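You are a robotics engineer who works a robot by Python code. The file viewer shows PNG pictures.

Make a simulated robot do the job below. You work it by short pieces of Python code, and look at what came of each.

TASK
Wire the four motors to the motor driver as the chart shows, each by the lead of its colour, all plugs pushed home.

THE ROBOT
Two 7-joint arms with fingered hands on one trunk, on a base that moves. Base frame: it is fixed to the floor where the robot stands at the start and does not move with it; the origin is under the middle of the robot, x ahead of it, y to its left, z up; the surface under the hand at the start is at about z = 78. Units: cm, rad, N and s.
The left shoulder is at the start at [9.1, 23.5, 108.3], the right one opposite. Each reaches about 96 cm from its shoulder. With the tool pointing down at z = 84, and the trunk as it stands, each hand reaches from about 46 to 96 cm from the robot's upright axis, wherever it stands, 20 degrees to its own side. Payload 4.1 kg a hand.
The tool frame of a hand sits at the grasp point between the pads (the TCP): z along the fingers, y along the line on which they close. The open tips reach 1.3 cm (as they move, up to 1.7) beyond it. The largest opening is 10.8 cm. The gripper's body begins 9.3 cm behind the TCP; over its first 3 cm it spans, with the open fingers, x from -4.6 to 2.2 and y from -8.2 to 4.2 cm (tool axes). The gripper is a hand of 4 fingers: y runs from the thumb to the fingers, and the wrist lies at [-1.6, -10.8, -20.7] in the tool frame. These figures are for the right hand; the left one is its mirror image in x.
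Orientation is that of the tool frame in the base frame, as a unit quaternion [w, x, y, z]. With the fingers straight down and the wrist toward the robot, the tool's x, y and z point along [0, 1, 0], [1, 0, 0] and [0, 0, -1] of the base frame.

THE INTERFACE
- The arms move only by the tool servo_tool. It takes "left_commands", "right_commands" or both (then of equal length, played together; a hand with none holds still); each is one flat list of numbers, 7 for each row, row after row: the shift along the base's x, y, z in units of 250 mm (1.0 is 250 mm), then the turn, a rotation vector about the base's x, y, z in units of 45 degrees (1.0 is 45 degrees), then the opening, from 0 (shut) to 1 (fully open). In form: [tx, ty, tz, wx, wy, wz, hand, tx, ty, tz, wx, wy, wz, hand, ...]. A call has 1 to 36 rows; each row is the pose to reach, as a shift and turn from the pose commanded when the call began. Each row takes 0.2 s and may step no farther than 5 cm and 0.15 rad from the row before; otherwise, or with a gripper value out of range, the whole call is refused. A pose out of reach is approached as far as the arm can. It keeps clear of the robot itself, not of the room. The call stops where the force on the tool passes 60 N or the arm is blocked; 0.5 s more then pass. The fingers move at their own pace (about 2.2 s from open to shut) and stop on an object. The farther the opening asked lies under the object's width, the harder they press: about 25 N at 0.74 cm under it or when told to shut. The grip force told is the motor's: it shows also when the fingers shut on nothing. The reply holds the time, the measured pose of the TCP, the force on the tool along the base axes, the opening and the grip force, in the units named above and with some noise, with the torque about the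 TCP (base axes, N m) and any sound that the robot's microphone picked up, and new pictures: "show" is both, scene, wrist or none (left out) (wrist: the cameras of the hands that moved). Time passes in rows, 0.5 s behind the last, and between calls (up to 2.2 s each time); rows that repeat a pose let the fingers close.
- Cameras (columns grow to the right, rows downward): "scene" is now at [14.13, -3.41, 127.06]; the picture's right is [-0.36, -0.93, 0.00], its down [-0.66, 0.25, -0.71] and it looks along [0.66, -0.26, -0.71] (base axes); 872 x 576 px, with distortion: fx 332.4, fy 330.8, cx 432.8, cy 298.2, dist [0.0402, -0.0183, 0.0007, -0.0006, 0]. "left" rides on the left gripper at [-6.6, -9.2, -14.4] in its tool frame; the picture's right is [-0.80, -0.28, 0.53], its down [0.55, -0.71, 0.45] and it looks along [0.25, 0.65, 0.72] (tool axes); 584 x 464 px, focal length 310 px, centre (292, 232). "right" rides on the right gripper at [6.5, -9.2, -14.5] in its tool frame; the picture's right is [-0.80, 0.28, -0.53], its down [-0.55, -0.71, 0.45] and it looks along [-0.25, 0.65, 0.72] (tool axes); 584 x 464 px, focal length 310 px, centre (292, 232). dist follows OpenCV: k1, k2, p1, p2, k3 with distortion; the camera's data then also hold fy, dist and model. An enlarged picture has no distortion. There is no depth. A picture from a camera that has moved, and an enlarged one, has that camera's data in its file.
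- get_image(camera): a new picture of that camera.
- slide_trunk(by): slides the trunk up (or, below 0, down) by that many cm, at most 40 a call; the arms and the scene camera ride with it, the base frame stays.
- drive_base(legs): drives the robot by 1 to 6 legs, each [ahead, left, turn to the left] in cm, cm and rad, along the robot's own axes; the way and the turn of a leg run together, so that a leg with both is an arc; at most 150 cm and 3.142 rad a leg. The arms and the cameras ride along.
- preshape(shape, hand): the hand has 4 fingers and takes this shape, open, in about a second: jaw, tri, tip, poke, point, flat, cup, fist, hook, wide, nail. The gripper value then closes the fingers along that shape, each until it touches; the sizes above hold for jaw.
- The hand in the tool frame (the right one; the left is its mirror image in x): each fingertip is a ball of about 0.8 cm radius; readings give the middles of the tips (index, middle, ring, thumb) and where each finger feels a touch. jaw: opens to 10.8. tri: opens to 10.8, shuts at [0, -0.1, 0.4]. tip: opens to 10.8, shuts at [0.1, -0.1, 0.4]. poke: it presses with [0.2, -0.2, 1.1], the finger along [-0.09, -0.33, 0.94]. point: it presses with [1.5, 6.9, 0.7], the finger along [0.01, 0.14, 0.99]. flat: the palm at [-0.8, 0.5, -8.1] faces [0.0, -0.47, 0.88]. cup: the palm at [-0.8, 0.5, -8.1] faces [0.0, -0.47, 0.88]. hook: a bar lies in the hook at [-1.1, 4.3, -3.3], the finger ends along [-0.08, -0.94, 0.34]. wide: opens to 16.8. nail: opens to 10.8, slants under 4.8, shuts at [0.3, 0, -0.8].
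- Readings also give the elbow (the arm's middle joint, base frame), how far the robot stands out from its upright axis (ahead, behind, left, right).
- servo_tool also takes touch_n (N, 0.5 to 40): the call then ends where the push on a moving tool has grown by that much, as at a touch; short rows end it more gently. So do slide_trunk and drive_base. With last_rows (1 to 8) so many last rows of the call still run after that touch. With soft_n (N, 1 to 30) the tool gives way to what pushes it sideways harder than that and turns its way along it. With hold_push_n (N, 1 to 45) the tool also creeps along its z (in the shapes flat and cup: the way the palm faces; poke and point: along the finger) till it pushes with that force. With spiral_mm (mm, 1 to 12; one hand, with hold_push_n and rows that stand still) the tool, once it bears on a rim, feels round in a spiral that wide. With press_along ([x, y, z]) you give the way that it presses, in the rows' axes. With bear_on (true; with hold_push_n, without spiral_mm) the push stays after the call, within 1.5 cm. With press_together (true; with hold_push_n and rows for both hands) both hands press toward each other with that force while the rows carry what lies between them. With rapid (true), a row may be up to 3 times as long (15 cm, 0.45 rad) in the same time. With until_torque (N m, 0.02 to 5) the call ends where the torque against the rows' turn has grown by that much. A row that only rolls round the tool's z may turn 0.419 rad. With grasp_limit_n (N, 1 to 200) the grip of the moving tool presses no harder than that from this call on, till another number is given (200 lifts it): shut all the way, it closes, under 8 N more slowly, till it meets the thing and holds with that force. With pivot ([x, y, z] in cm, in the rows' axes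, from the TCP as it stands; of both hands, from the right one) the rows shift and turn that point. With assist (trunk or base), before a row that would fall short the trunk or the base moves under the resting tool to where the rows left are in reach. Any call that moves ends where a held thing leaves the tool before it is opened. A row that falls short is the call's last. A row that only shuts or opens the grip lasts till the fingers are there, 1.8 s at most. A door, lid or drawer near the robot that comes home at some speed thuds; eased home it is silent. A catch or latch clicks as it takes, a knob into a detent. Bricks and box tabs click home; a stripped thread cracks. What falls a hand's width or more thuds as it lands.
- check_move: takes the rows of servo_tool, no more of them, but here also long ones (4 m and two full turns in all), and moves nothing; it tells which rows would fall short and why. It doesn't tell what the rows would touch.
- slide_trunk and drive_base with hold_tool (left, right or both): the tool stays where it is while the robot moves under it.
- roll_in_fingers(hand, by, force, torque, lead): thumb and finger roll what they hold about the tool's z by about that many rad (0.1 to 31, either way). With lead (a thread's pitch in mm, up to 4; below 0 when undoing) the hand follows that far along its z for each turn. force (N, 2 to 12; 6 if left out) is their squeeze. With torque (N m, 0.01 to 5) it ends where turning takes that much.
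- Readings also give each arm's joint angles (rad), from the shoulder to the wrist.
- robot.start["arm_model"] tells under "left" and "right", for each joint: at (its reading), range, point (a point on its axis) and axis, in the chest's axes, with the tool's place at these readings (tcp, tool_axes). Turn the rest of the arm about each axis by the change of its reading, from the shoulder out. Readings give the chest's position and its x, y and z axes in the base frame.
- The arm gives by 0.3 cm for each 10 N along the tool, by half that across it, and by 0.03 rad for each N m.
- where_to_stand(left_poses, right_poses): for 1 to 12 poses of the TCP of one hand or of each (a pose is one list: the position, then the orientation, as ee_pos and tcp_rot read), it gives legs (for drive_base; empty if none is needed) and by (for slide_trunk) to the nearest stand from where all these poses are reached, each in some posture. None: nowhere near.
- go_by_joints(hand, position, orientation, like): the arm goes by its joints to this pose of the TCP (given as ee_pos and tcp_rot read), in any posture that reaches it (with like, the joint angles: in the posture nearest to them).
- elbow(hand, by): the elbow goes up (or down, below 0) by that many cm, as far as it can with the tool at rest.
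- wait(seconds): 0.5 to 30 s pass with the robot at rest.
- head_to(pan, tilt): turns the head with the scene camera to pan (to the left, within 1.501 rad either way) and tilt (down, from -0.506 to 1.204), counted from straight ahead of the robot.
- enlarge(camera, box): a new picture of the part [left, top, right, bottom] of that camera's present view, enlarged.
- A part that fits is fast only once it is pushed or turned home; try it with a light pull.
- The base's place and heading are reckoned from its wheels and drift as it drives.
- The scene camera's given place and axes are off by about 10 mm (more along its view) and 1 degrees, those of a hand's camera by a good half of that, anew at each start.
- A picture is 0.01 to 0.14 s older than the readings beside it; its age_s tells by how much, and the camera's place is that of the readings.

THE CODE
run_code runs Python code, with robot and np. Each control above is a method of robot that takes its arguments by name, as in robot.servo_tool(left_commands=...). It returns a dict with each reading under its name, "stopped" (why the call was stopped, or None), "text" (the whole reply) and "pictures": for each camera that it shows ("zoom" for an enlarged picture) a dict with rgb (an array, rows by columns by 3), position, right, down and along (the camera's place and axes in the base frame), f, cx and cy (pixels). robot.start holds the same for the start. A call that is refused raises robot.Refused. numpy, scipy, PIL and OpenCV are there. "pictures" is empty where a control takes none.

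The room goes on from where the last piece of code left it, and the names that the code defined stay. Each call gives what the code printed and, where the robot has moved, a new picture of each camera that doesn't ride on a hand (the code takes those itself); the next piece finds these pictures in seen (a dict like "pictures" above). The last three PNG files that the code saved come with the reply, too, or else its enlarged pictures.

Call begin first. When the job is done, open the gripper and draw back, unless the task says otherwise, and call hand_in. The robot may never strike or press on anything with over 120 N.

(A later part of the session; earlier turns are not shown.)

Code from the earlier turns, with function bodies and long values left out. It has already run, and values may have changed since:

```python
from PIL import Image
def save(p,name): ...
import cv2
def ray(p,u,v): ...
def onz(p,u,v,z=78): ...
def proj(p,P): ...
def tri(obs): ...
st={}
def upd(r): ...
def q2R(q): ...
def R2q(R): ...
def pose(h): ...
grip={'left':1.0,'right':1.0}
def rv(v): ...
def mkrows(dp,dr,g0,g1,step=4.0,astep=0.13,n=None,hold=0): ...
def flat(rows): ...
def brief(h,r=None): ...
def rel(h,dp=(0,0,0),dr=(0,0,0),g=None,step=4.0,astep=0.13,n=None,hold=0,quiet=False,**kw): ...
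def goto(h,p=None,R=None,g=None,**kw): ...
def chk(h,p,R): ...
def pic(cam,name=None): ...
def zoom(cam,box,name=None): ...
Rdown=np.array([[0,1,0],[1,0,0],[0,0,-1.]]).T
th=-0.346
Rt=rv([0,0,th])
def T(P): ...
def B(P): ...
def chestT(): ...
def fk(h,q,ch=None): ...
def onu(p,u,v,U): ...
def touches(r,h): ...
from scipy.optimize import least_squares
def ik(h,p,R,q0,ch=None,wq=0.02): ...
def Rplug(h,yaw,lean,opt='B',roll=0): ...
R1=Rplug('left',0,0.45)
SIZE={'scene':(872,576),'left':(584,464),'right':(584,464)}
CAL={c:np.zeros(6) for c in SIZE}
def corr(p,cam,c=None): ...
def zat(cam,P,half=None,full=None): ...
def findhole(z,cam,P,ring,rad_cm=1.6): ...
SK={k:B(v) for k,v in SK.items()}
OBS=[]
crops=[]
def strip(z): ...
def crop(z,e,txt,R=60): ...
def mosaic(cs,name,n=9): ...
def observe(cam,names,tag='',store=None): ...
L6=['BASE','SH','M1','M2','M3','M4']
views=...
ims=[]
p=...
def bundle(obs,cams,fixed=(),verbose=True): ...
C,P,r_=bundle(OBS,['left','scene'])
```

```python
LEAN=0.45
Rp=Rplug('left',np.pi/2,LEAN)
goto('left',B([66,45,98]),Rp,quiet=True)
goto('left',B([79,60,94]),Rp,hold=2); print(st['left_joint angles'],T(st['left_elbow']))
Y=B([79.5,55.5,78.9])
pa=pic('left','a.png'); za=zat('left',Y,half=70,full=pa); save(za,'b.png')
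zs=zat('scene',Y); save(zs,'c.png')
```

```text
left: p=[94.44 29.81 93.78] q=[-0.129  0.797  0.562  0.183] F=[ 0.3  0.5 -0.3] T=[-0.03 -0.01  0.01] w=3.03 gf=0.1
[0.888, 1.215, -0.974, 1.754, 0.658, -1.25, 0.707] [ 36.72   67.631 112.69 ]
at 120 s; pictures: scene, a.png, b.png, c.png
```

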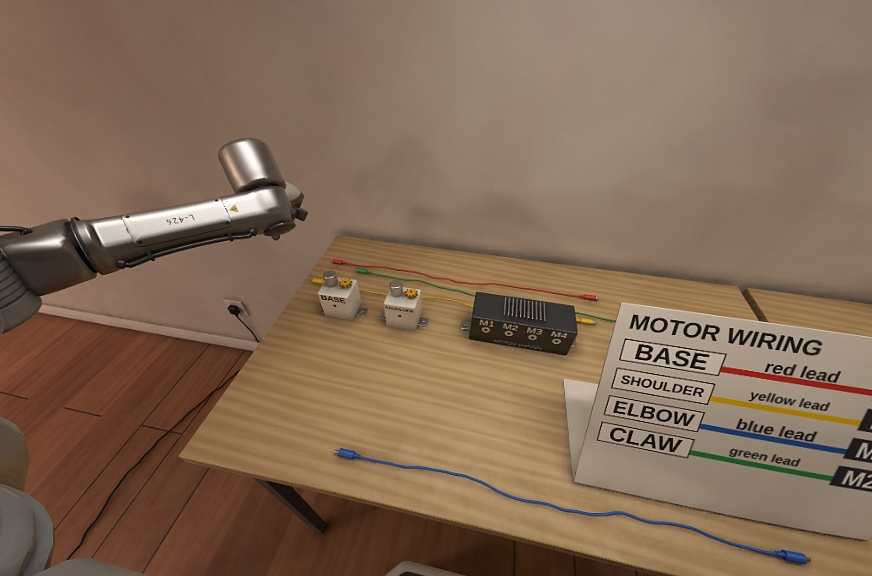

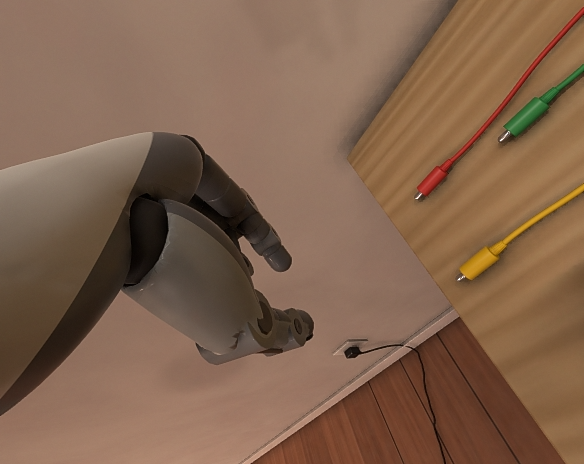

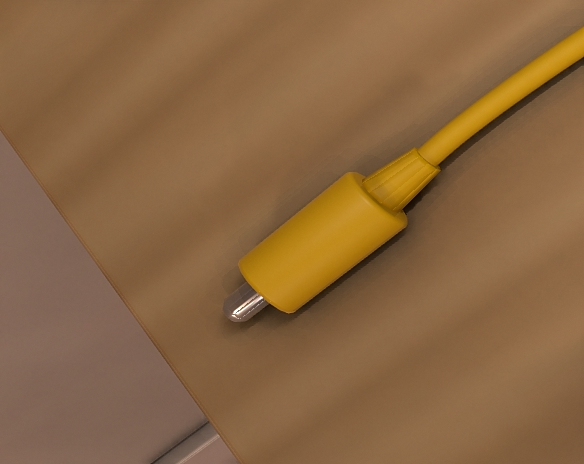

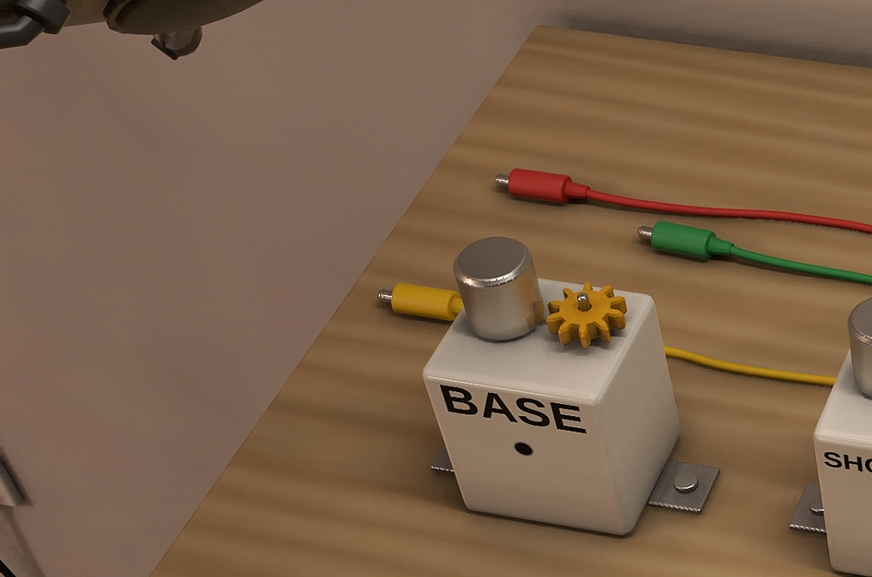

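```python
def cmask(rgb,col):
    h=cv2.cvtColor(cv2.GaussianBlur(np.asarray(rgb,np.uint8),(0,0),1.0),cv2.COLOR_RGB2HSV).astype(int); H,S,V=h[...,0],h[...,1],h[...,2]
    if col=='yellow': m=(H>=17)&(H<=32)&(S>175)&(V>55)
    if col=='red': m=((H<=6)|(H>=172))&(S>150)&(V>40)
    if col=='green': m=(H>=45)&(H<=90)&(S>80)&(V>25)
    if col=='blue': m=(H>=100)&(H<=125)&(S>80)&(V>30)
    return cv2.morphologyEx(m.astype(np.uint8),cv2.MORPH_CLOSE,np.ones((5,5),np.uint8))
PR,PL=0.70,2.6
def circ(c,a,s,r,n=48):
    e1=np.cross(a,[0,0,1.]);e1/=np.linalg.norm(e1);e2=np.cross(a,e1);t=np.linspace(0,2*np.pi,n,endpoint=False)
    return c+a*s+r*(np.outer(np.cos(t),e1)+np.outer(np.sin(t),e2))
def projN(p,P):
    d=P-p['position']; w=d@p['along']; return np.c_[p['f']*(d@p['right'])/w+p['cx'],p['f']*(d@p['down'])/w+p['cy']]
def hulls(zc,c,a):
    body=np.vstack([circ(c,a,PL/2-.1,PR),circ(c,a,PL/2,PR-.1),circ(c,a,-PL/2+.1,PR),circ(c,a,-PL/2,PR-.1)])
    boot=np.vstack([circ(c,a,-PL/2,.45),circ(c,a,-PL/2-1.0,.28)])
    pin=np.vstack([circ(c,a,PL/2,.275),circ(c,a,PL/2+.75,.275),circ(c,a,PL/2+.95,.13)])
    from scipy.spatial import ConvexHull
    out=[]
    for X in(body,boot,pin):
        u=projN(zc,X); out.append(u[ConvexHull(u).vertices])
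    return out
def sdpoly(poly,pts):
    e=np.roll(poly,-1,0)-poly; n=np.c_[e[:,1],-e[:,0]]; n/=np.linalg.norm(n,axis=1)[:,None]+1e-9
    return ((pts[:,None,:]-poly[None])*n[None]).sum(2).max(1)
def ypd(y,p): return np.array([np.cos(y)*np.cos(p),np.sin(y)*np.cos(p),np.sin(p)])
def fitplug(views,col,c0,a0,zfix=None,level=False,extra=None,verbose=True):
    """views: (cam, raw zoom picture); returns centre and axis (toward the pin), base frame"""
    x=np.r_[c0,np.arctan2(a0[1],a0[0]),0 if level else np.arcsin(a0[2])]; xin=x.copy()
    D=[]
    for cam,z in views:
        m=cmask(z['rgb'],col); cs,_=cv2.findContours(m,cv2.RETR_EXTERNAL,cv2.CHAIN_APPROX_NONE)
        cs=[k[:,0,:] for k in cs if len(k)>30]
        if not cs: continue
        pts=np.vstack(cs).astype(float); H,W=m.shape
        pts=pts[(pts[:,0]>1)&(pts[:,0]<W-2)&(pts[:,1]>1)&(pts[:,1]<H-2)][::2]
        zc=corr(z,cam); D.append((zc,pts,((c0-zc['position'])@zc['along'])/z['f']))
    def dist(x,zc,pts,s):
        hb,ht,hp=hulls(zc,x[:3],ypd(x[3],x[4])); return (np.minimum(sdpoly(hb,pts),sdpoly(ht,pts))+0.5)*s
    for gate,fs in((0.9,0.3),(0.5,0.12),(0.25,0.05),(0.12,0.025),(0.08,0.02)):
        sel=[(zc,pts[np.abs(dist(x,zc,pts,s))<gate],s) for zc,pts,s in D]
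        def res(x):
            o=[dist(x,zc,pts,s) for zc,pts,s in sel if len(pts)]
            o=np.concatenate(o); o=np.sign(o)*np.sqrt(np.log1p((o/fs)**2))*fs
            pr=[0.02*(x[:3]-xin[:3]),0.05*(x[3:]-xin[3:])]
            if zfix is not None: pr.append([20*(x[2]-zfix)])
            if level: pr.append([50*x[4]])
            if extra is not None: pr.append(extra(x[:3],ypd(x[3],x[4])))
            return np.concatenate([o]+pr)
        x=least_squares(res,x,diff_step=None,x_scale=[1,1,1,.5,.5],max_nfev=25).x
    c,a=x[:3],ypd(x[3],x[4])
    if verbose: print('plug',T(c),'yaw',round(x[3]-th,3),'pitch',round(x[4],3),'n',[len(p_) for _,p_,_ in sel],'rms',[round(float(np.sqrt((dist(x,*s_)**2).mean())),3) for s_ in sel if len(s_[1])])
    return c,a
def overlay(views,c,a,name,marks=(),crop_cm=4.0):
    ims=[]
    for cam,z in views:
        zc=corr(z,cam); im=np.asarray(z['rgb'],np.uint8).copy()
        u=proj(zc,c); R=int(crop_cm*z['f']/((c-zc['position'])@zc['along'])); k=440/(2*R)
        M=np.array([[k,0,220-k*u[0]],[0,k,220-k*u[1]]]); im=cv2.warpAffine(im,M,(440,440),flags=cv2.INTER_CUBIC)
        for hh in hulls(zc,c,a): cv2.polylines(im,[np.round((hh*k+M[:,2])*16).astype(np.int32)],True,(0,255,255),1,cv2.LINE_AA,4)
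        for P in marks: cv2.drawMarker(im,tuple(int(round(t)) for t in proj(zc,P)*k+M[:,2]),(255,0,255),cv2.MARKER_CROSS,10,1)
        ims.append(im)
    mosaic(ims,name,min(3,len(ims)))
LEAN=0.2
Rp=Rplug('left',np.pi/2,LEAN)
goto('left',B([83,52,90]),Rp,hold=2)
zb=zat('left',Y,half=70)
c0,e=tri([(corr(za,'left'),323,242),(corr(zs,'scene'),424,301)]); print(T(c0),e)
V=[('left',za),('left',zb)]
c,a=fitplug(V,'yellow',c0,B([0,1,0]),level=True)
overlay(V+[('scene',zs)],c,a,'a.png')
```

```text
left: p=[95.76 20.64 90.03] q=[-0.056  0.816  0.57   0.081] F=[-0.6  1.5 -0.1] T=[0.01 0.02 0.05] w=3.03 gf=0.0
[78.861 55.329 79.   ] [0.17, 0.17]
plug [79.016 55.248 79.001] yaw 1.556 pitch 0.0 n [207, 168] rms [0.041, 0.031]
at 121 s; pictures: scene, a.png
```

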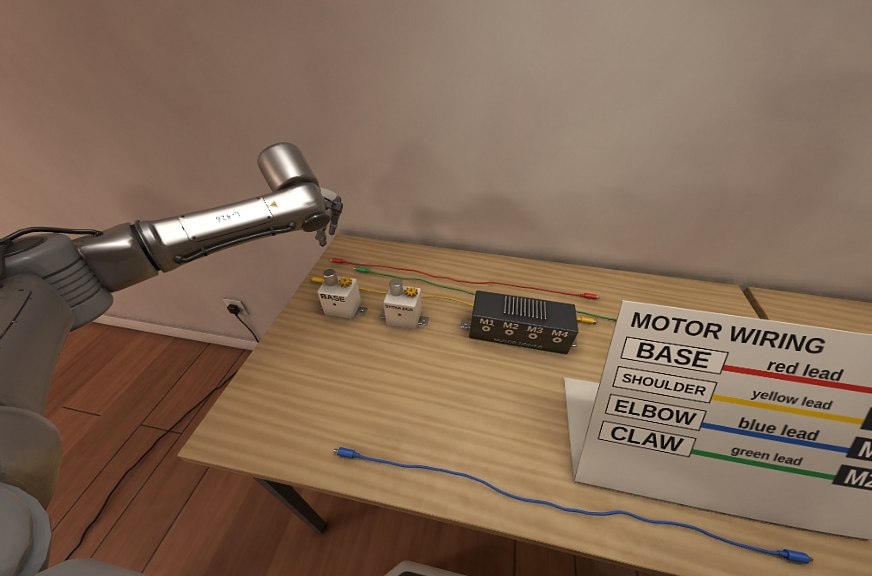

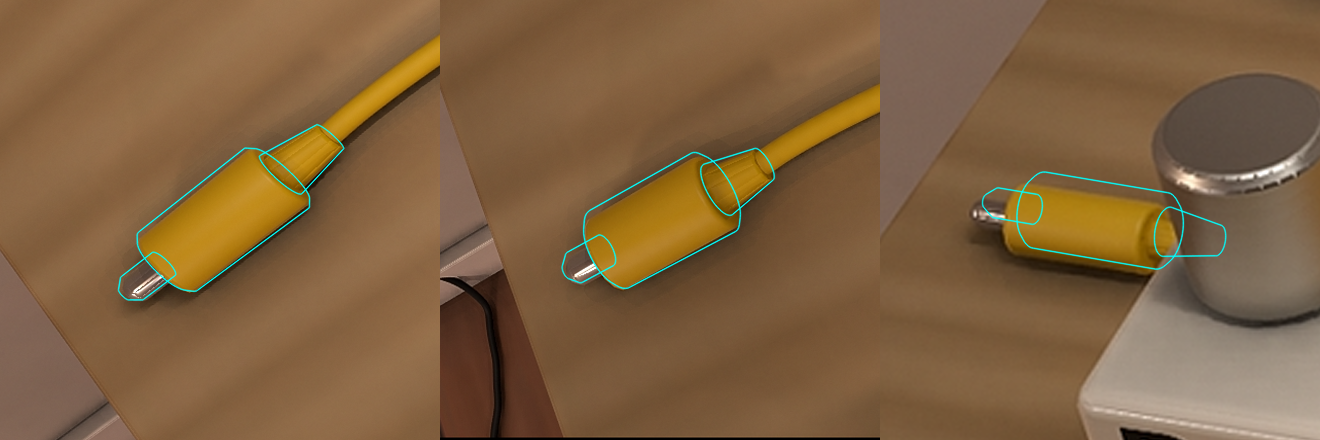

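```python
PR=0.65
c,a=fitplug(V,'yellow',c,a,level=True)
print(st['left_fingertips'])
yaw=np.arctan2(a[1],a[0])-th
Rp=Rplug('left',yaw,LEAN)
PINCH={'left':np.array([-0.05,-0.05,0.42]),'right':np.array([0.05,-0.05,0.42])}
tgt=c-0.15*a-Rp@PINCH['left']
goto('left',tgt+[0,0,9],Rp,quiet=True)
r=goto('left',tgt+[0,0,2.5],Rp,touch_n=3,step=1); print(T(tgt))
zc_=zat('left',c,half=70); zs=zat('scene',c+[0,0,5],half=80); save(zs,'b.png')
c2,a2=fitplug([('left',zc_)],'yellow',c,a,level=True,zfix=c[2])
p_,R_=pose('left')
overlay([('left',zc_)],c,a,'a.png',marks=[p_+R_@np.array(f) for f in (st['left_fingertips'][0],st['left_fingertips'][3])])
```

```text
plug [78.949 55.225 79.086] yaw 1.574 pitch 0.0 n [222, 210] rms [0.02, 0.017]
[[-0.05, 2.18, 0.41], [1.03, -0.36, -5.14], [2.67, -0.82, -6.0], [0.09, -2.27, 0.28]]
left: p=[93.08 24.96 82.07] q=[-0.058  0.813  0.574  0.081] F=[-0.6 -0.8  0.3] T=[ 0.02  0.02 -0.02] w=3.03 gf=0.1
[79.    55.041 79.507]
plug [78.736 55.129 79.086] yaw 1.575 pitch -0.0 n [210] rms [0.023]
at 125 s; pictures: scene, b.png, a.png
```

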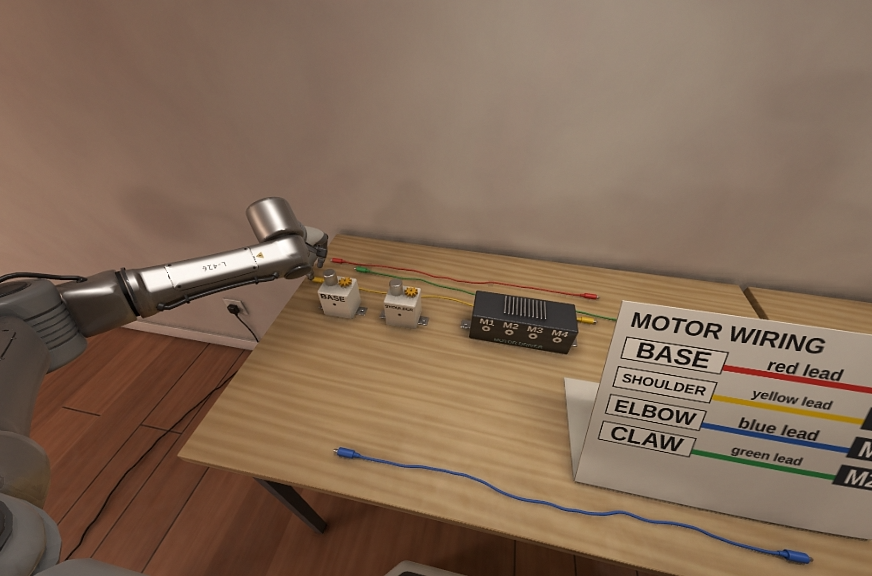

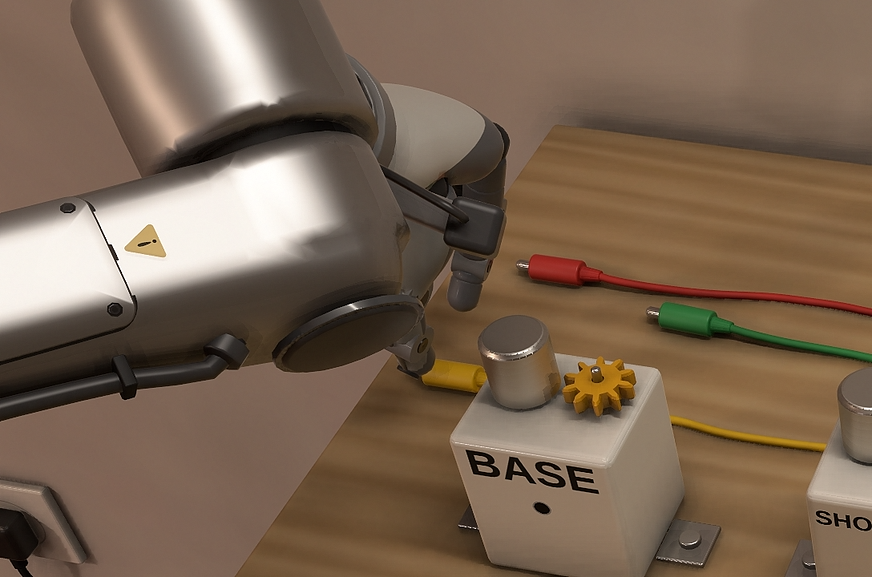

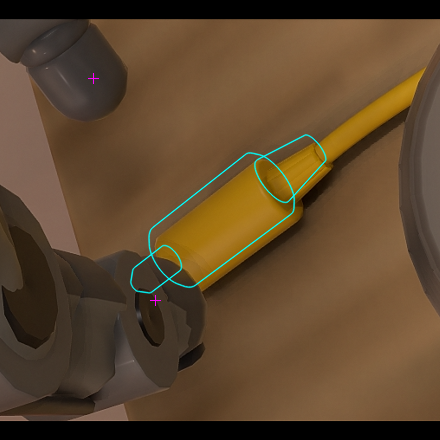

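```python
c,a=fitplug(V+[('left',zc_)],'yellow',c,a,level=True)
tgt=c-0.15*a-Rp@PINCH['left']
r=goto('left',tgt+[0,0,1.0],Rp,touch_n=2,step=0.5); touches(r,'left')
r=goto('left',tgt+[0,0,-0.5],Rp,touch_n=2,step=0.15); touches(r,'left'); print(T(pose('left')[0]),T(tgt))
zd=zat('left',c,half=70); zs=zat('scene',c+[0,0,5],half=80); save(zs,'b.png')
p_,R_=pose('left')
overlay([('left',zd)],c,a,'a.png',marks=[p_+R_@np.array(f) for f in (st['left_fingertips'][0],st['left_fingertips'][3])])
```

```text
plug [79.094 55.419 78.504] yaw 1.576 pitch 0.0 n [116, 173, 206] rms [0.062, 0.021, 0.023]
left: p=[93.2  25.2  79.82] q=[-0.058  0.813  0.574  0.081] F=[0.2 1.2 0.3] T=[ 0.    0.   -0.02] w=3.03 gf=0.1
left: p=[93.17 25.05 79.42] q=[-0.057  0.813  0.574  0.081] F=[-0.7  0.   0.5] T=[-0.01 -0.02  0.02] w=3.01 gf=0.0 STOP: stopped in row 7 (left hand): the force on the tool changed by as much as was asked; the commanded pose now lies on the row's line, as far along as the tool got
  > stopped in row 7 (left hand): the force on the tool changed by as much as was asked; the commanded pose now lies on the row's line, as far along as the tool got
[79.153 55.163 79.42 ] [79.145 55.235 78.926]
at 128 s; pictures: scene, b.png, a.png
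```

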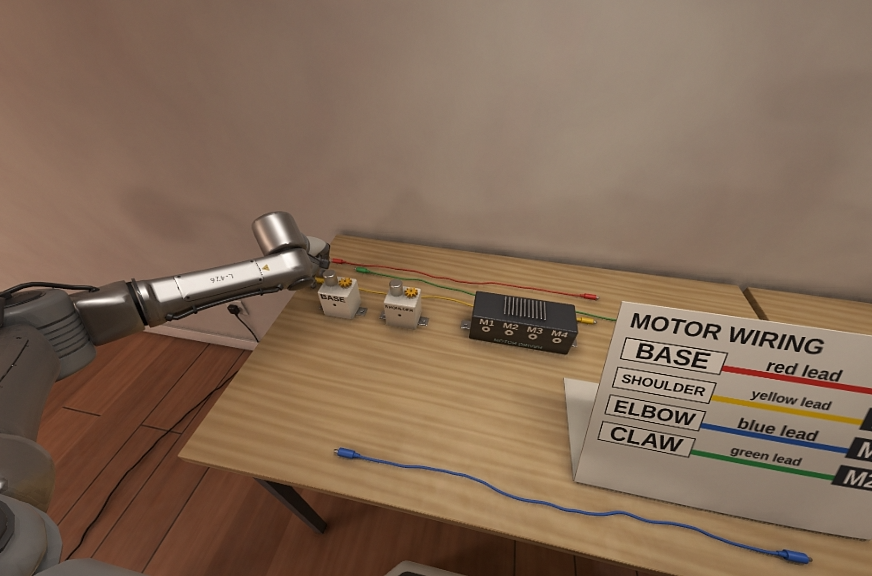

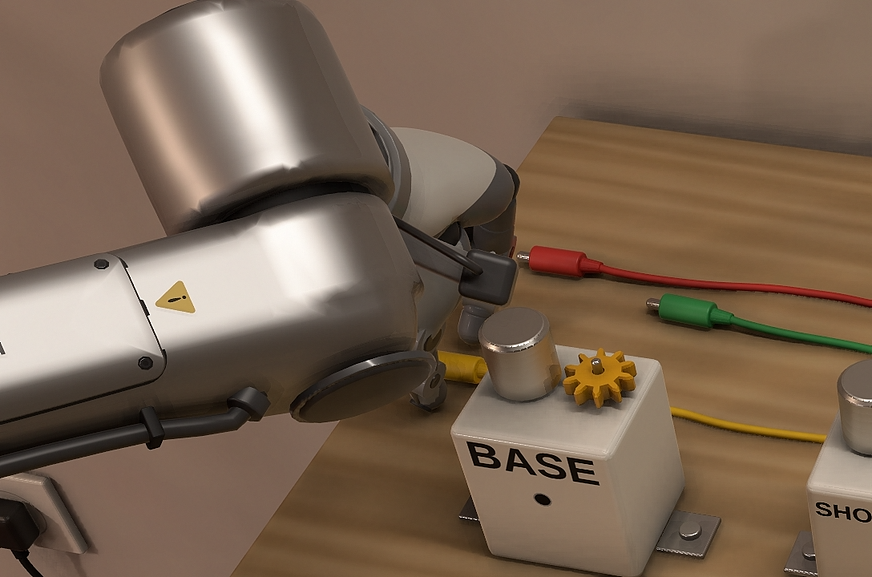

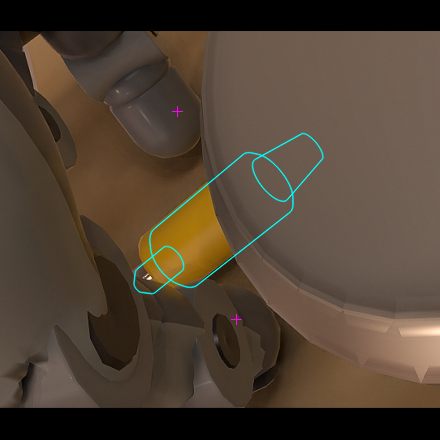

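```python
r=rel('left',[0,0,-0.3],touch_n=3.5,step=0.08); touches(r,'left')
r=upd(robot.wait(seconds=0.6)); brief('left'); touches(r,'left'); print(T(pose('left')[0]),st['left_fingertips'])
```

```text
left: p=[93.17 25.07 79.41] q=[-0.057  0.813  0.574  0.081] F=[-0.1  0.2  0. ] T=[-0.03 -0.01 -0.03] w=3.07 gf=0.1 STOP: stopped in row 4 (left hand): the force on the tool changed by as much as was asked; the commanded pose now lies on the row's line, as far along as the tool got
  > left_touch: [[-0.32, 2.46, 1.34], -, -, -]
  > stopped in row 4 (left hand): the force on the tool changed by as much as was asked; the commanded pose now lies on the row's line, as far along as the tool got
left: p=[93.14 25.05 79.47] q=[-0.057  0.813  0.574  0.081] F=[-0.3  0.6  1. ] T=[-0.01 -0.01  0.  ] w=2.77 gf=0.1
  > left_touch: [[-0.31, 2.46, 1.35], -, -, -]
[79.125 55.153 79.47 ] [[-0.04, 2.24, 0.52], [1.03, -0.36, -5.14], [2.67, -0.82, -6.0], [0.09, -2.27, 0.28]]
at 131 s; pictures: scene
```

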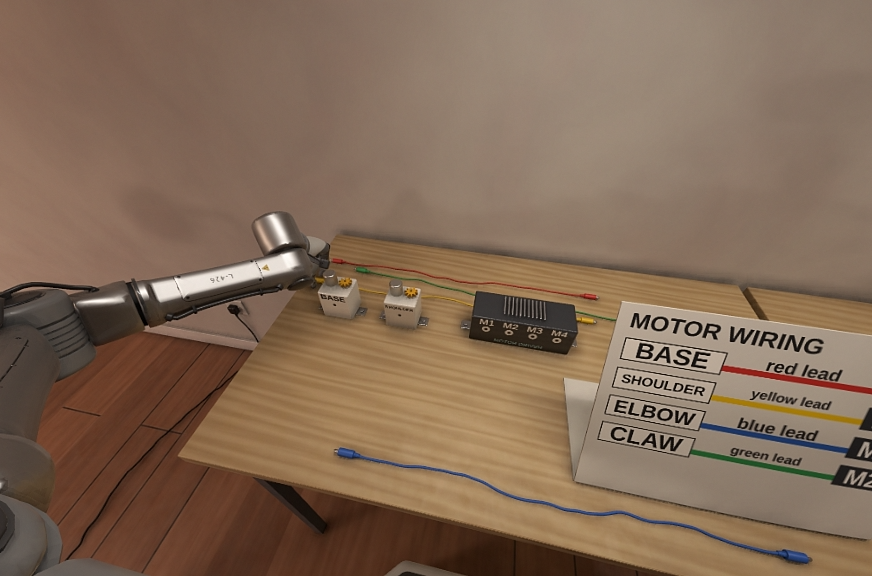

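```python
r=rel('left',B([-0.1,0,-0.07]),B([0,-0.06,0]),n=3,hold=1); touches(r,'left')
r=rel('left',g=0.0,hold=6,grasp_limit_n=6); touches(r,'left'); print(st['left_fingertips'])
r=rel('left',g=0.0,hold=3,grasp_limit_n=14); touches(r,'left'); print(st['left_fingertips'])
r=rel('left',[0,0,3],step=0.8); touches(r,'left'); print(st['left_fingertips'])
p_,R_=pose('left'); c1=p_+R_@np.array([0,0,0.6])
zd=zat('left',c1,half=60); save(zd,'b.png')
c2,a2=fitplug([('left',zd)],'yellow',c1,a,extra=lambda c,a:np.r_[2*((R_.T@(c-p_))[1]+0.05)])
print(R_.T@(c2-p_),R_.T@a2)
overlay([('left',zd)],c2,a2,'a.png',marks=[p_+R_@np.array(f) for f in (st['left_fingertips'][0],st['left_fingertips'][3])])
```

```text
left: p=[93.03 25.2  79.53] q=[-0.032  0.813  0.573  0.099] F=[-0.4 -1.1  4.6] T=[0.02 0.13 0.01] w=3.17 gf=0.1
  > left_touch: [-, -, -, [-0.21, -2.71, 1.23]]
left: p=[93.02 25.23 79.55] q=[-0.032  0.813  0.573  0.1  ] F=[-0.1  1.8  5.8] T=[ 0.04  0.11 -0.01] w=0.58 gf=5.7
  > left_touch: [[-0.08, 0.3, 0.59], -, -, [-0.18, -1.36, 1.01]]
[[-0.1, 0.78, 0.43], [0.92, -0.27, -6.17], [2.71, -0.49, -7.05], [0.05, -1.56, 0.22]]
left: p=[93.26 25.07 79.58] q=[-0.03   0.813  0.573  0.1  ] F=[0.8 1.  8.4] T=[0.04 0.   0.07] w=0.22 gf=13.9
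  > left_touch: [[-0.78, 0.32, 0.72], -, -, [-0.26, -0.82, 0.65]]
[[-0.89, 0.67, 0.48], [0.99, -0.18, -6.28], [2.67, -0.51, -7.0], [-0.06, -1.19, 0.28]]
left: p=[93.01 25.13 80.97] q=[-0.032  0.813  0.574  0.099] F=[0.5 0.5 0.4] T=[0.02 0.02 0.02] w=0.01 gf=13.9 STOP: stopped in row 4 (left hand): the held thing left the tool; the commanded pose is now the measured one
  > stopped in row 4 (left hand): the held thing left the tool; the commanded pose is now the measured one
[[-0.25, 0.39, 0.48], [1.01, -0.42, -5.08], [2.7, -0.7, -6.02], [-0.09, -0.71, 0.36]]
plug [79.05  56.514 78.975] yaw 2.096 pitch 0.161 n [69] rms [0.044]
[ 0.909 -0.051  2.22 ] [ 0.874 -0.485 -0.018]
at 137 s; pictures: scene, b.png, a.png
```

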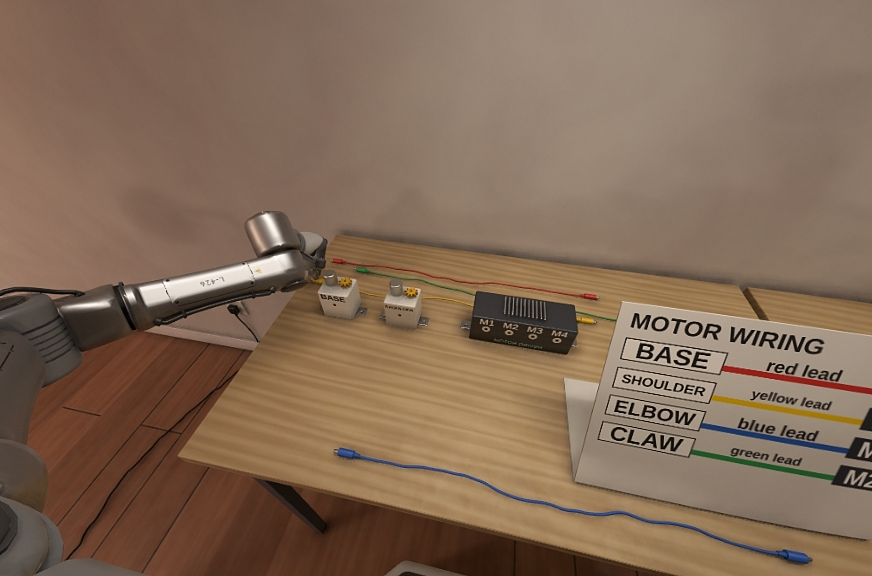

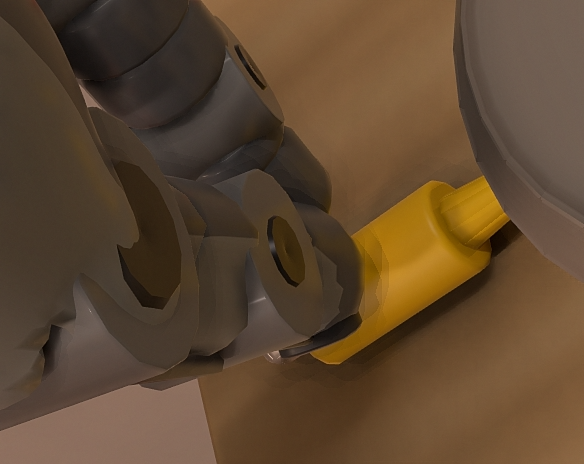

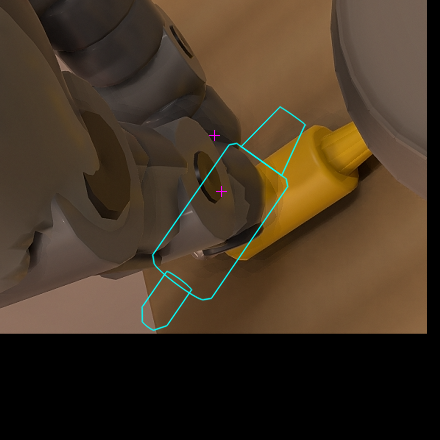

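```python
r=rel('left',g=0.25,hold=2,grasp_limit_n=200,quiet=True)
r=rel('left',[0,0,16],quiet=True)
r=upd(robot.preshape(shape='nail',hand='left')); grip['left']=1
r=goto('left',B([62,25,125]),Rt@Rdown,g=0.12,hold=6); print(st['left_fingertips'])
r=upd(robot.head_to(pan=0.25,tilt=0.3))
def handview(cam,h,half=45):
    p_,R_=pose(h); z=zat(cam,p_+R_@[0,0,-3],half=half); zc=corr(z,cam); im=np.asarray(z['rgb'],np.uint8).copy()
    return z,im
ims=[]
z,im=handview('scene','left',75); ims.append(im); zh1=z; ph1=pose('left')
r=goto('left',None,Rt@rv([0,0,-1.3])@Rdown,hold=2)
z,im=handview('scene','left',75); ims.append(im); zh2=z; ph2=pose('left')
def grid(z,cam,ph,plane):
    zc=corr(z,cam); im=np.asarray(z['rgb'],np.uint8).copy(); p_,R_=ph
    for i in range(-5,6):
        for k in range(-9,2):
            q=[i,0,k] if plane=='x' else [0,i,k]
            u=proj(zc,p_+R_@q); cv2.circle(im,(int(u[0]),int(u[1])),3 if (i==0 or k==0) else 1,(0,255,0),-1)
    return im
Image.fromarray(grid(zh1,'scene',ph1,'x')).save('a.png');Image.fromarray(grid(zh2,'scene',ph2,'y')).save('b.png')
```

```text
left: p=[ 66.71   2.55 124.89] q=[0.002 0.817 0.576 0.   ] F=[ 0.4 -1.4 -0.3] T=[-0.02  0.01 -0.01] w=1.5 gf=0.2
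[[-0.18, 1.52, -0.83], [0.87, -0.39, -5.08], [2.7, -0.7, -5.96], [-0.13, -1.47, -0.85]]
left: p=[ 66.57   2.54 124.95] q=[ 0.     0.999 -0.038  0.001] F=[-0.8 -0.3 -0.9] T=[ 0.02  0.01 -0.02] w=1.5 gf=0.1
at 149 s; pictures: scene, a.png, b.png
```

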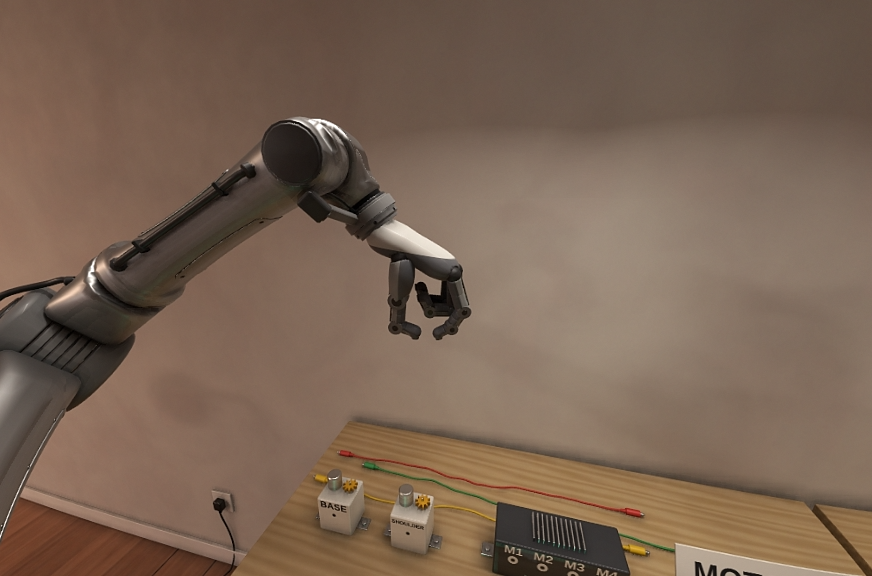

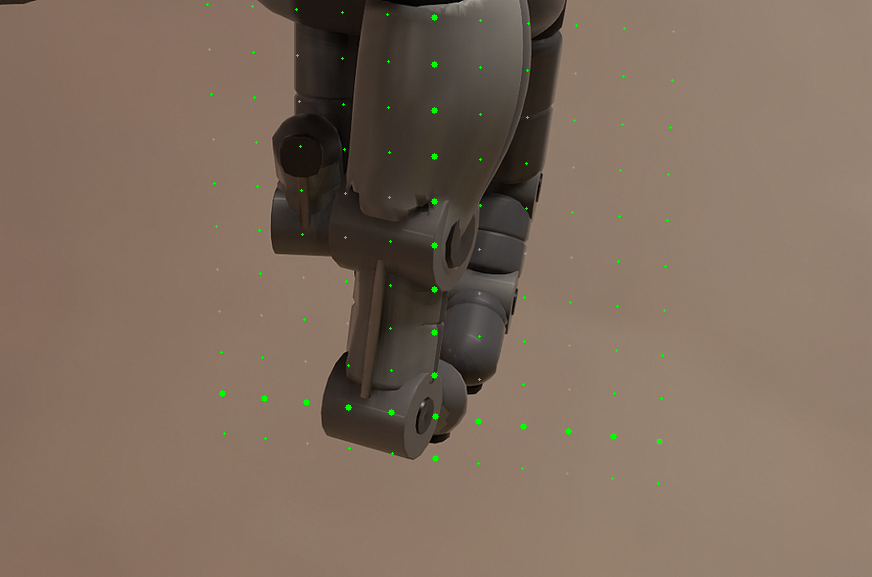

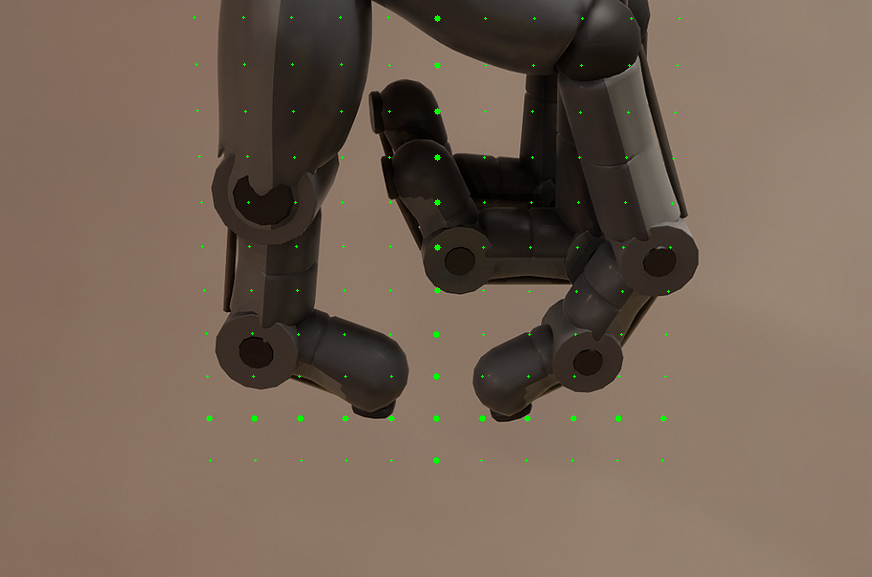

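```python
r=upd(robot.head_to(pan=0.3,tilt=0.8))
Rp=Rplug('left',np.pi/2,0)
goto('left',B([72,45,102]),Rp,g=0.23,quiet=True)
goto('left',B([80,58,92]),Rp,hold=2)
Y=B([78.7,55.3,78.75])
za=zat('left',Y,half=70)
goto('left',B([79,56,84]),Rp,hold=2)
zb=zat('left',Y,half=70)
V=[('left',za),('left',zb)]
c,a=fitplug(V,'yellow',Y,B([0,1,0]),level=True,zfix=78.75)
overlay(V,c,a,'a.png'); print(st['left_fingertips'])
```

```text
left: p=[94.98 27.5  92.01] q=[0.    0.819 0.573 0.001] F=[-0.8 -0.1 -0.2] T=[-0.03  0.01  0.  ] w=2.66 gf=0.1
left: p=[93.26 25.88 84.03] q=[-0.001  0.819  0.573  0.001] F=[-0.9 -0.2 -0.2] T=[-0.05  0.02  0.02] w=2.66 gf=0.1
plug [78.969 55.252 78.75 ] yaw 1.557 pitch -0.0 n [139, 160] rms [0.041, 0.046]
[[-0.09, 2.07, -0.78], [0.87, -0.39, -5.08], [2.7, -0.7, -5.96], [0.04, -2.18, -0.92]]
at 156 s; pictures: scene, a.png
```

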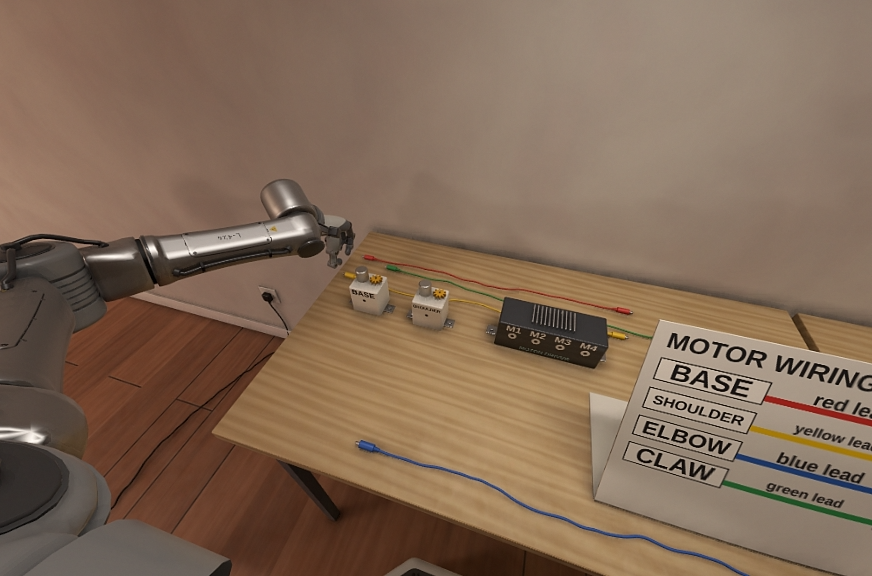

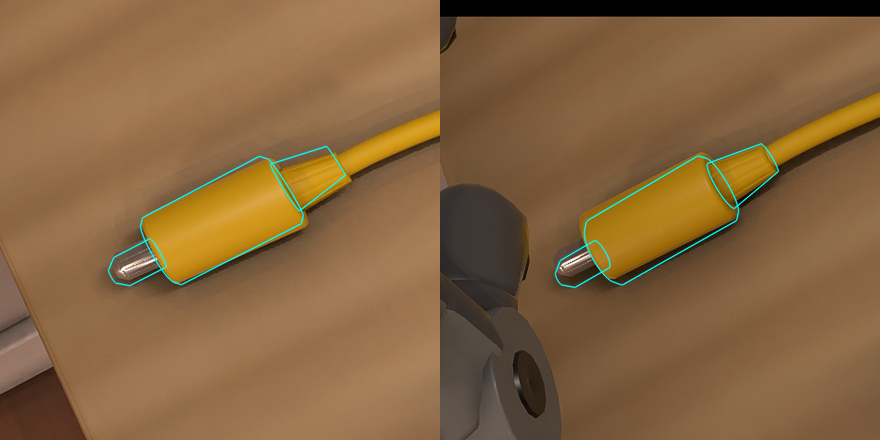

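```python
c,a=fitplug(V,'yellow',c,a,level=True)
ZT=78.1
yaw=np.arctan2(a[1],a[0])-th
Rp=Rplug('left',yaw,0)
tgt=c-0.2*a-Rp@np.array([0,-0.05,0]); tgt[2]=ZT+0.45
r=goto('left',tgt+[0,0,1.5],Rp,touch_n=4,step=1); touches(r,'left')
r=goto('left',tgt,Rp,touch_n=4,step=0.4); touches(r,'left')
r=rel('left',n=5,hold_push_n=3); touches(r,'left'); print(T(pose('left')[0]))
r=rel('left',g=0.0,n=8,hold_push_n=3,grasp_limit_n=5); touches(r,'left'); print(st['left_fingertips'])
p_,R_=pose('left'); z1=zat('left',p_+R_@[0,0,-.7],half=60); save(z1,'a.png')
r=rel('left',[0,0,3.2],step=0.8); touches(r,'left'); print(st['left_fingertips'])
p_,R_=pose('left'); z2=zat('left',p_+R_@[0,0,-.7],half=60); save(z2,'b.png')
```

```text
plug [78.739 55.105 79.369] yaw 1.507 pitch -0.0 n [210, 242] rms [0.025, 0.03]
left: p=[92.67 24.94 79.9 ] q=[-0.001  0.835  0.55   0.001] F=[ 0.7  0.  -0.8] T=[-0.03 -0.02  0.05] w=2.66 gf=0.0
left: p=[92.75 24.86 78.63] q=[-0.001  0.835  0.55   0.001] F=[ 0.5 -0.6  0.1] T=[-0.02 -0.02  0.03] w=2.66 gf=0.1
left: p=[92.8  24.73 78.16] q=[-0.001  0.835  0.55   0.001] F=[1.4 0.4 0.9] T=[ 0.   -0.01 -0.02] w=2.67 gf=0.1
  > left_touch: [[-0.5, 1.77, 0.08], -, -, -]
[78.914 54.736 78.16 ]
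left: p=[92.78 25.   78.09] q=[0.    0.835 0.55  0.001] F=[-0.3 -0.4  3. ] T=[ 0.   -0.01  0.  ] w=1.03 gf=4.7
  > left_touch: [[-0.31, 0.7, -0.48], -, -, [-0.16, -0.62, -0.65]]
[[-0.28, 1.2, -0.83], [0.95, -0.36, -6.25], [2.74, -0.66, -6.87], [-0.23, -1.15, -0.91]]
left: p=[92.73 25.03 81.11] q=[-0.001  0.835  0.55   0.001] F=[0. 0. 0.] T=[0.01 0.03 0.  ] w=1.0 gf=4.8
  > left_touch: [[-0.2, 0.68, -0.65], -, -, [-0.17, -0.61, -0.72]]
[[-0.23, 1.3, -0.84], [0.95, -0.36, -6.25], [2.74, -0.66, -6.87], [-0.23, -1.15, -0.91]]
at 166 s; pictures: scene, a.png, b.png
```

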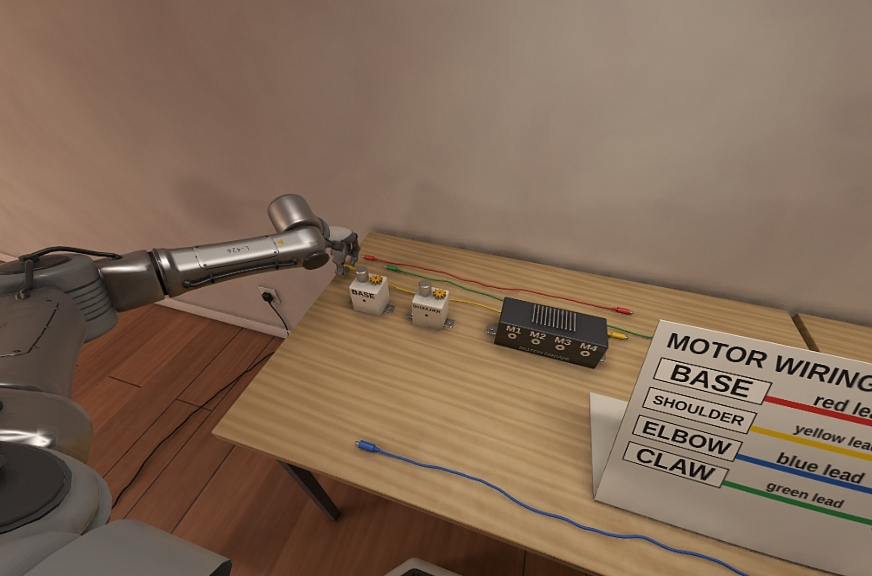

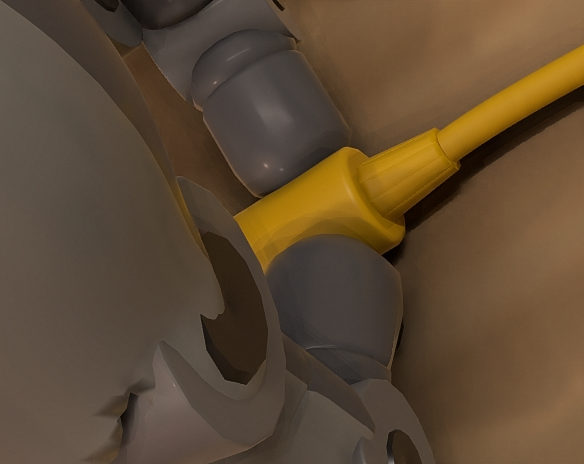

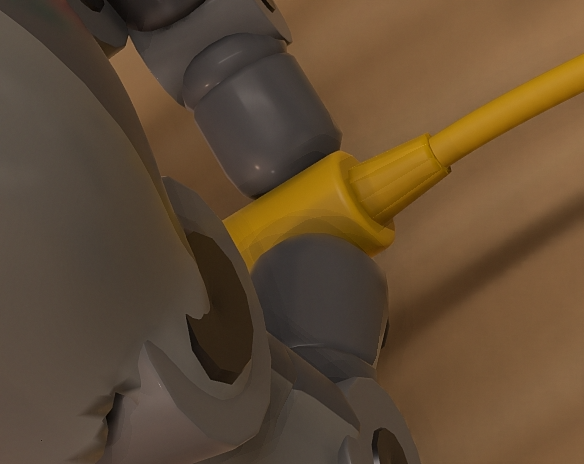

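```python
def inhand(h,col,c_t=None,a_t=None,name='a.png',half=60,extra_views=()):
    p_,R_=pose(h); sg=1 if h=='left' else -1
    if c_t is None: c_t=np.array([0.4*sg,0,-0.7]); a_t=np.array([sg,0,0.])
    z=zat(h,p_+R_@c_t,half=half)
    tc=st.get(h+'_touch')
    c,a=fitplug([(h,z)]+list(extra_views),col,p_+R_@c_t,R_@a_t,extra=lambda c,a:np.r_[1.0*((R_.T@(c-p_))[1]-0.03)])
    print('in tool: c',R_.T@(c-p_),'a',R_.T@a)
    overlay([(h,z)]+list(extra_views),c,a,name,crop_cm=3)
    return R_.T@(c-p_),R_.T@a
r=rel('left',g=0.0,n=3,grasp_limit_n=10); touches(r,'left'); print(st['left_fingertips'])
ct,at=inhand('left','yellow',name='a.png')
r=rel('left',B([0,-4,11]),step=1.5); touches(r,'left'); print(st['left_fingertips'])
ct,at=inhand('left','yellow',ct,at,name='b.png')
zoom('scene',[300,170,660,408],'c.png');
```

```text
left: p=[92.73 25.03 81.07] q=[-0.001  0.835  0.55   0.001] F=[-0.1 -0.6 -0.2] T=[0.01 0.03 0.01] w=0.72 gf=10.3
  > left_touch: [[-0.29, 0.75, -0.61], -, -, [-0.17, -0.55, -0.72]]
[[-0.32, 1.2, -0.63], [0.91, -0.3, -6.3], [2.68, -0.48, -7.07], [-0.14, -1.09, -0.85]]
plug [78.791 55.269 81.606] yaw 1.814 pitch 0.452 n [173] rms [0.021]
in tool: c [ 0.277  0.028 -0.535] a [ 0.86  -0.269 -0.434]
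left: p=[91.34 21.16 92.21] q=[-0.001  0.835  0.55   0.001] F=[-0.1  1.1  0.2] T=[ 0.   -0.05 -0.01] w=0.68 gf=10.1
  > left_touch: [[-0.3, 0.68, -0.66], -, -, [-0.16, -0.61, -0.69]]
[[-0.32, 1.2, -0.63], [0.91, -0.3, -6.3], [2.68, -0.48, -7.07], [-0.14, -1.09, -0.85]]
plug [78.767 50.232 92.62 ] yaw 1.646 pitch 0.224 n [142] rms [0.033]
in tool: c [-0.648  0.055 -0.411] a [ 0.967 -0.131 -0.219]
at 169 s; pictures: scene, a.png, b.png, c.png
```

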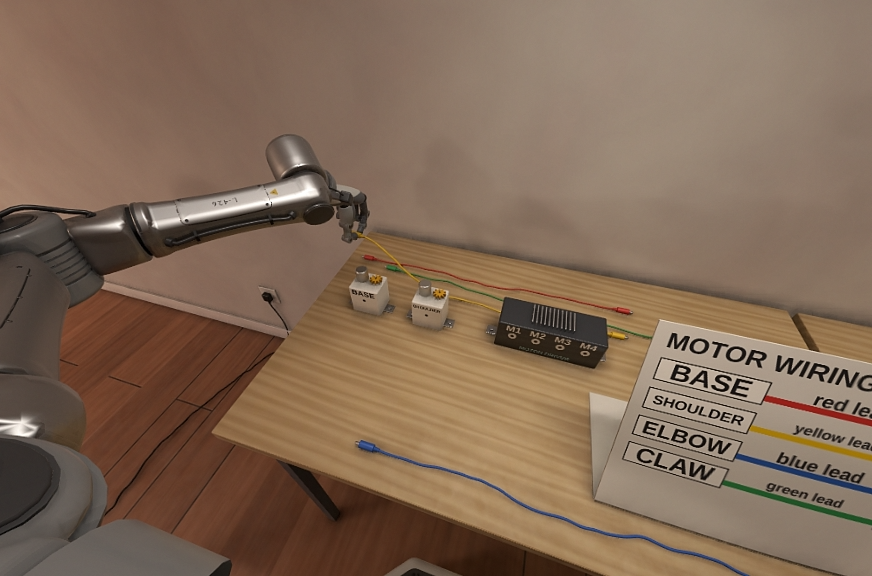

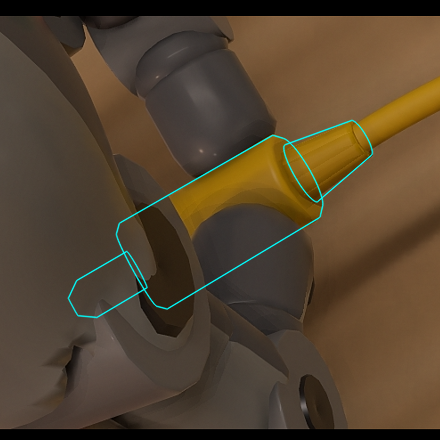

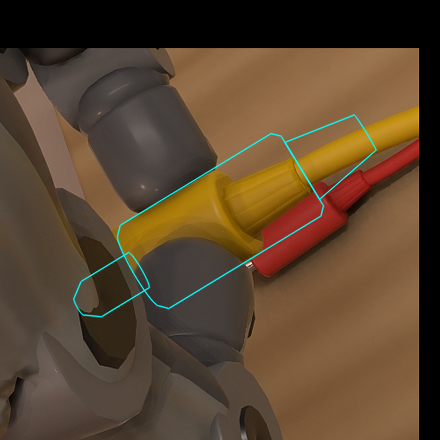

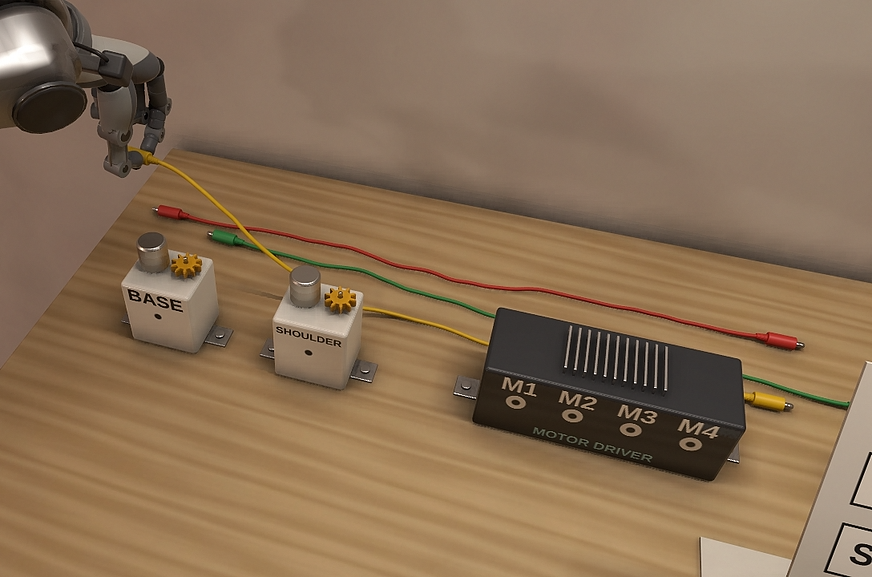

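```python
p_,R_=pose('left')
zs=zat('scene',p_+R_@[0,0,-.7],half=36); save(zs,'a.png')
zl=zat('left',p_+R_@[0,0,-.7],half=60); save(zl,'b.png')
best=None
for cx in (0.2,0.8):
    for ay,az in ((0,0),(0.2,0.2),(0.2,-.3),(-.2,.3)):
        a0=np.array([1,ay,az]);a0=a0/np.linalg.norm(a0)
        c,a=fitplug([('left',zl)],'yellow',p_+R_@[cx,0,-.7],R_@a0,extra=lambda c,a:np.r_[1.0*((R_.T@(c-p_))[1]-0.03)])
        print('   ',R_.T@(c-p_),R_.T@a)
```

```text
plug [78.767 50.232 92.62 ] yaw 1.646 pitch 0.224 n [142] rms [0.033]
    [-0.648  0.055 -0.411] [ 0.967 -0.131 -0.219]
plug [78.8   50.945 92.662] yaw 1.685 pitch 0.243 n [138] rms [0.031]
    [ 0.066  0.045 -0.452] [ 0.957 -0.169 -0.237]
plug [78.769 50.234 92.616] yaw 1.646 pitch 0.224 n [144] rms [0.034]
    [-0.645  0.057 -0.408] [ 0.967 -0.131 -0.219]
plug [78.811 51.192 92.697] yaw 1.825 pitch 0.471 n [171] rms [0.023]
    [ 0.314  0.041 -0.486] [ 0.849 -0.276 -0.451]
plug [78.811 51.192 92.697] yaw 1.825 pitch 0.471 n [170] rms [0.023]
    [ 0.314  0.041 -0.486] [ 0.849 -0.276 -0.451]
plug [78.811 51.193 92.697] yaw 1.824 pitch 0.47 n [170] rms [0.023]
    [ 0.314  0.041 -0.486] [ 0.849 -0.275 -0.45 ]
plug [78.811 51.192 92.697] yaw 1.826 pitch 0.471 n [170] rms [0.023]
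    [ 0.314  0.041 -0.486] [ 0.848 -0.276 -0.452]
plug [78.811 51.192 92.697] yaw 1.825 pitch 0.471 n [170] rms [0.023]
    [ 0.314  0.041 -0.486] [ 0.849 -0.276 -0.451]
at 169 s; pictures: a.png, b.png
```

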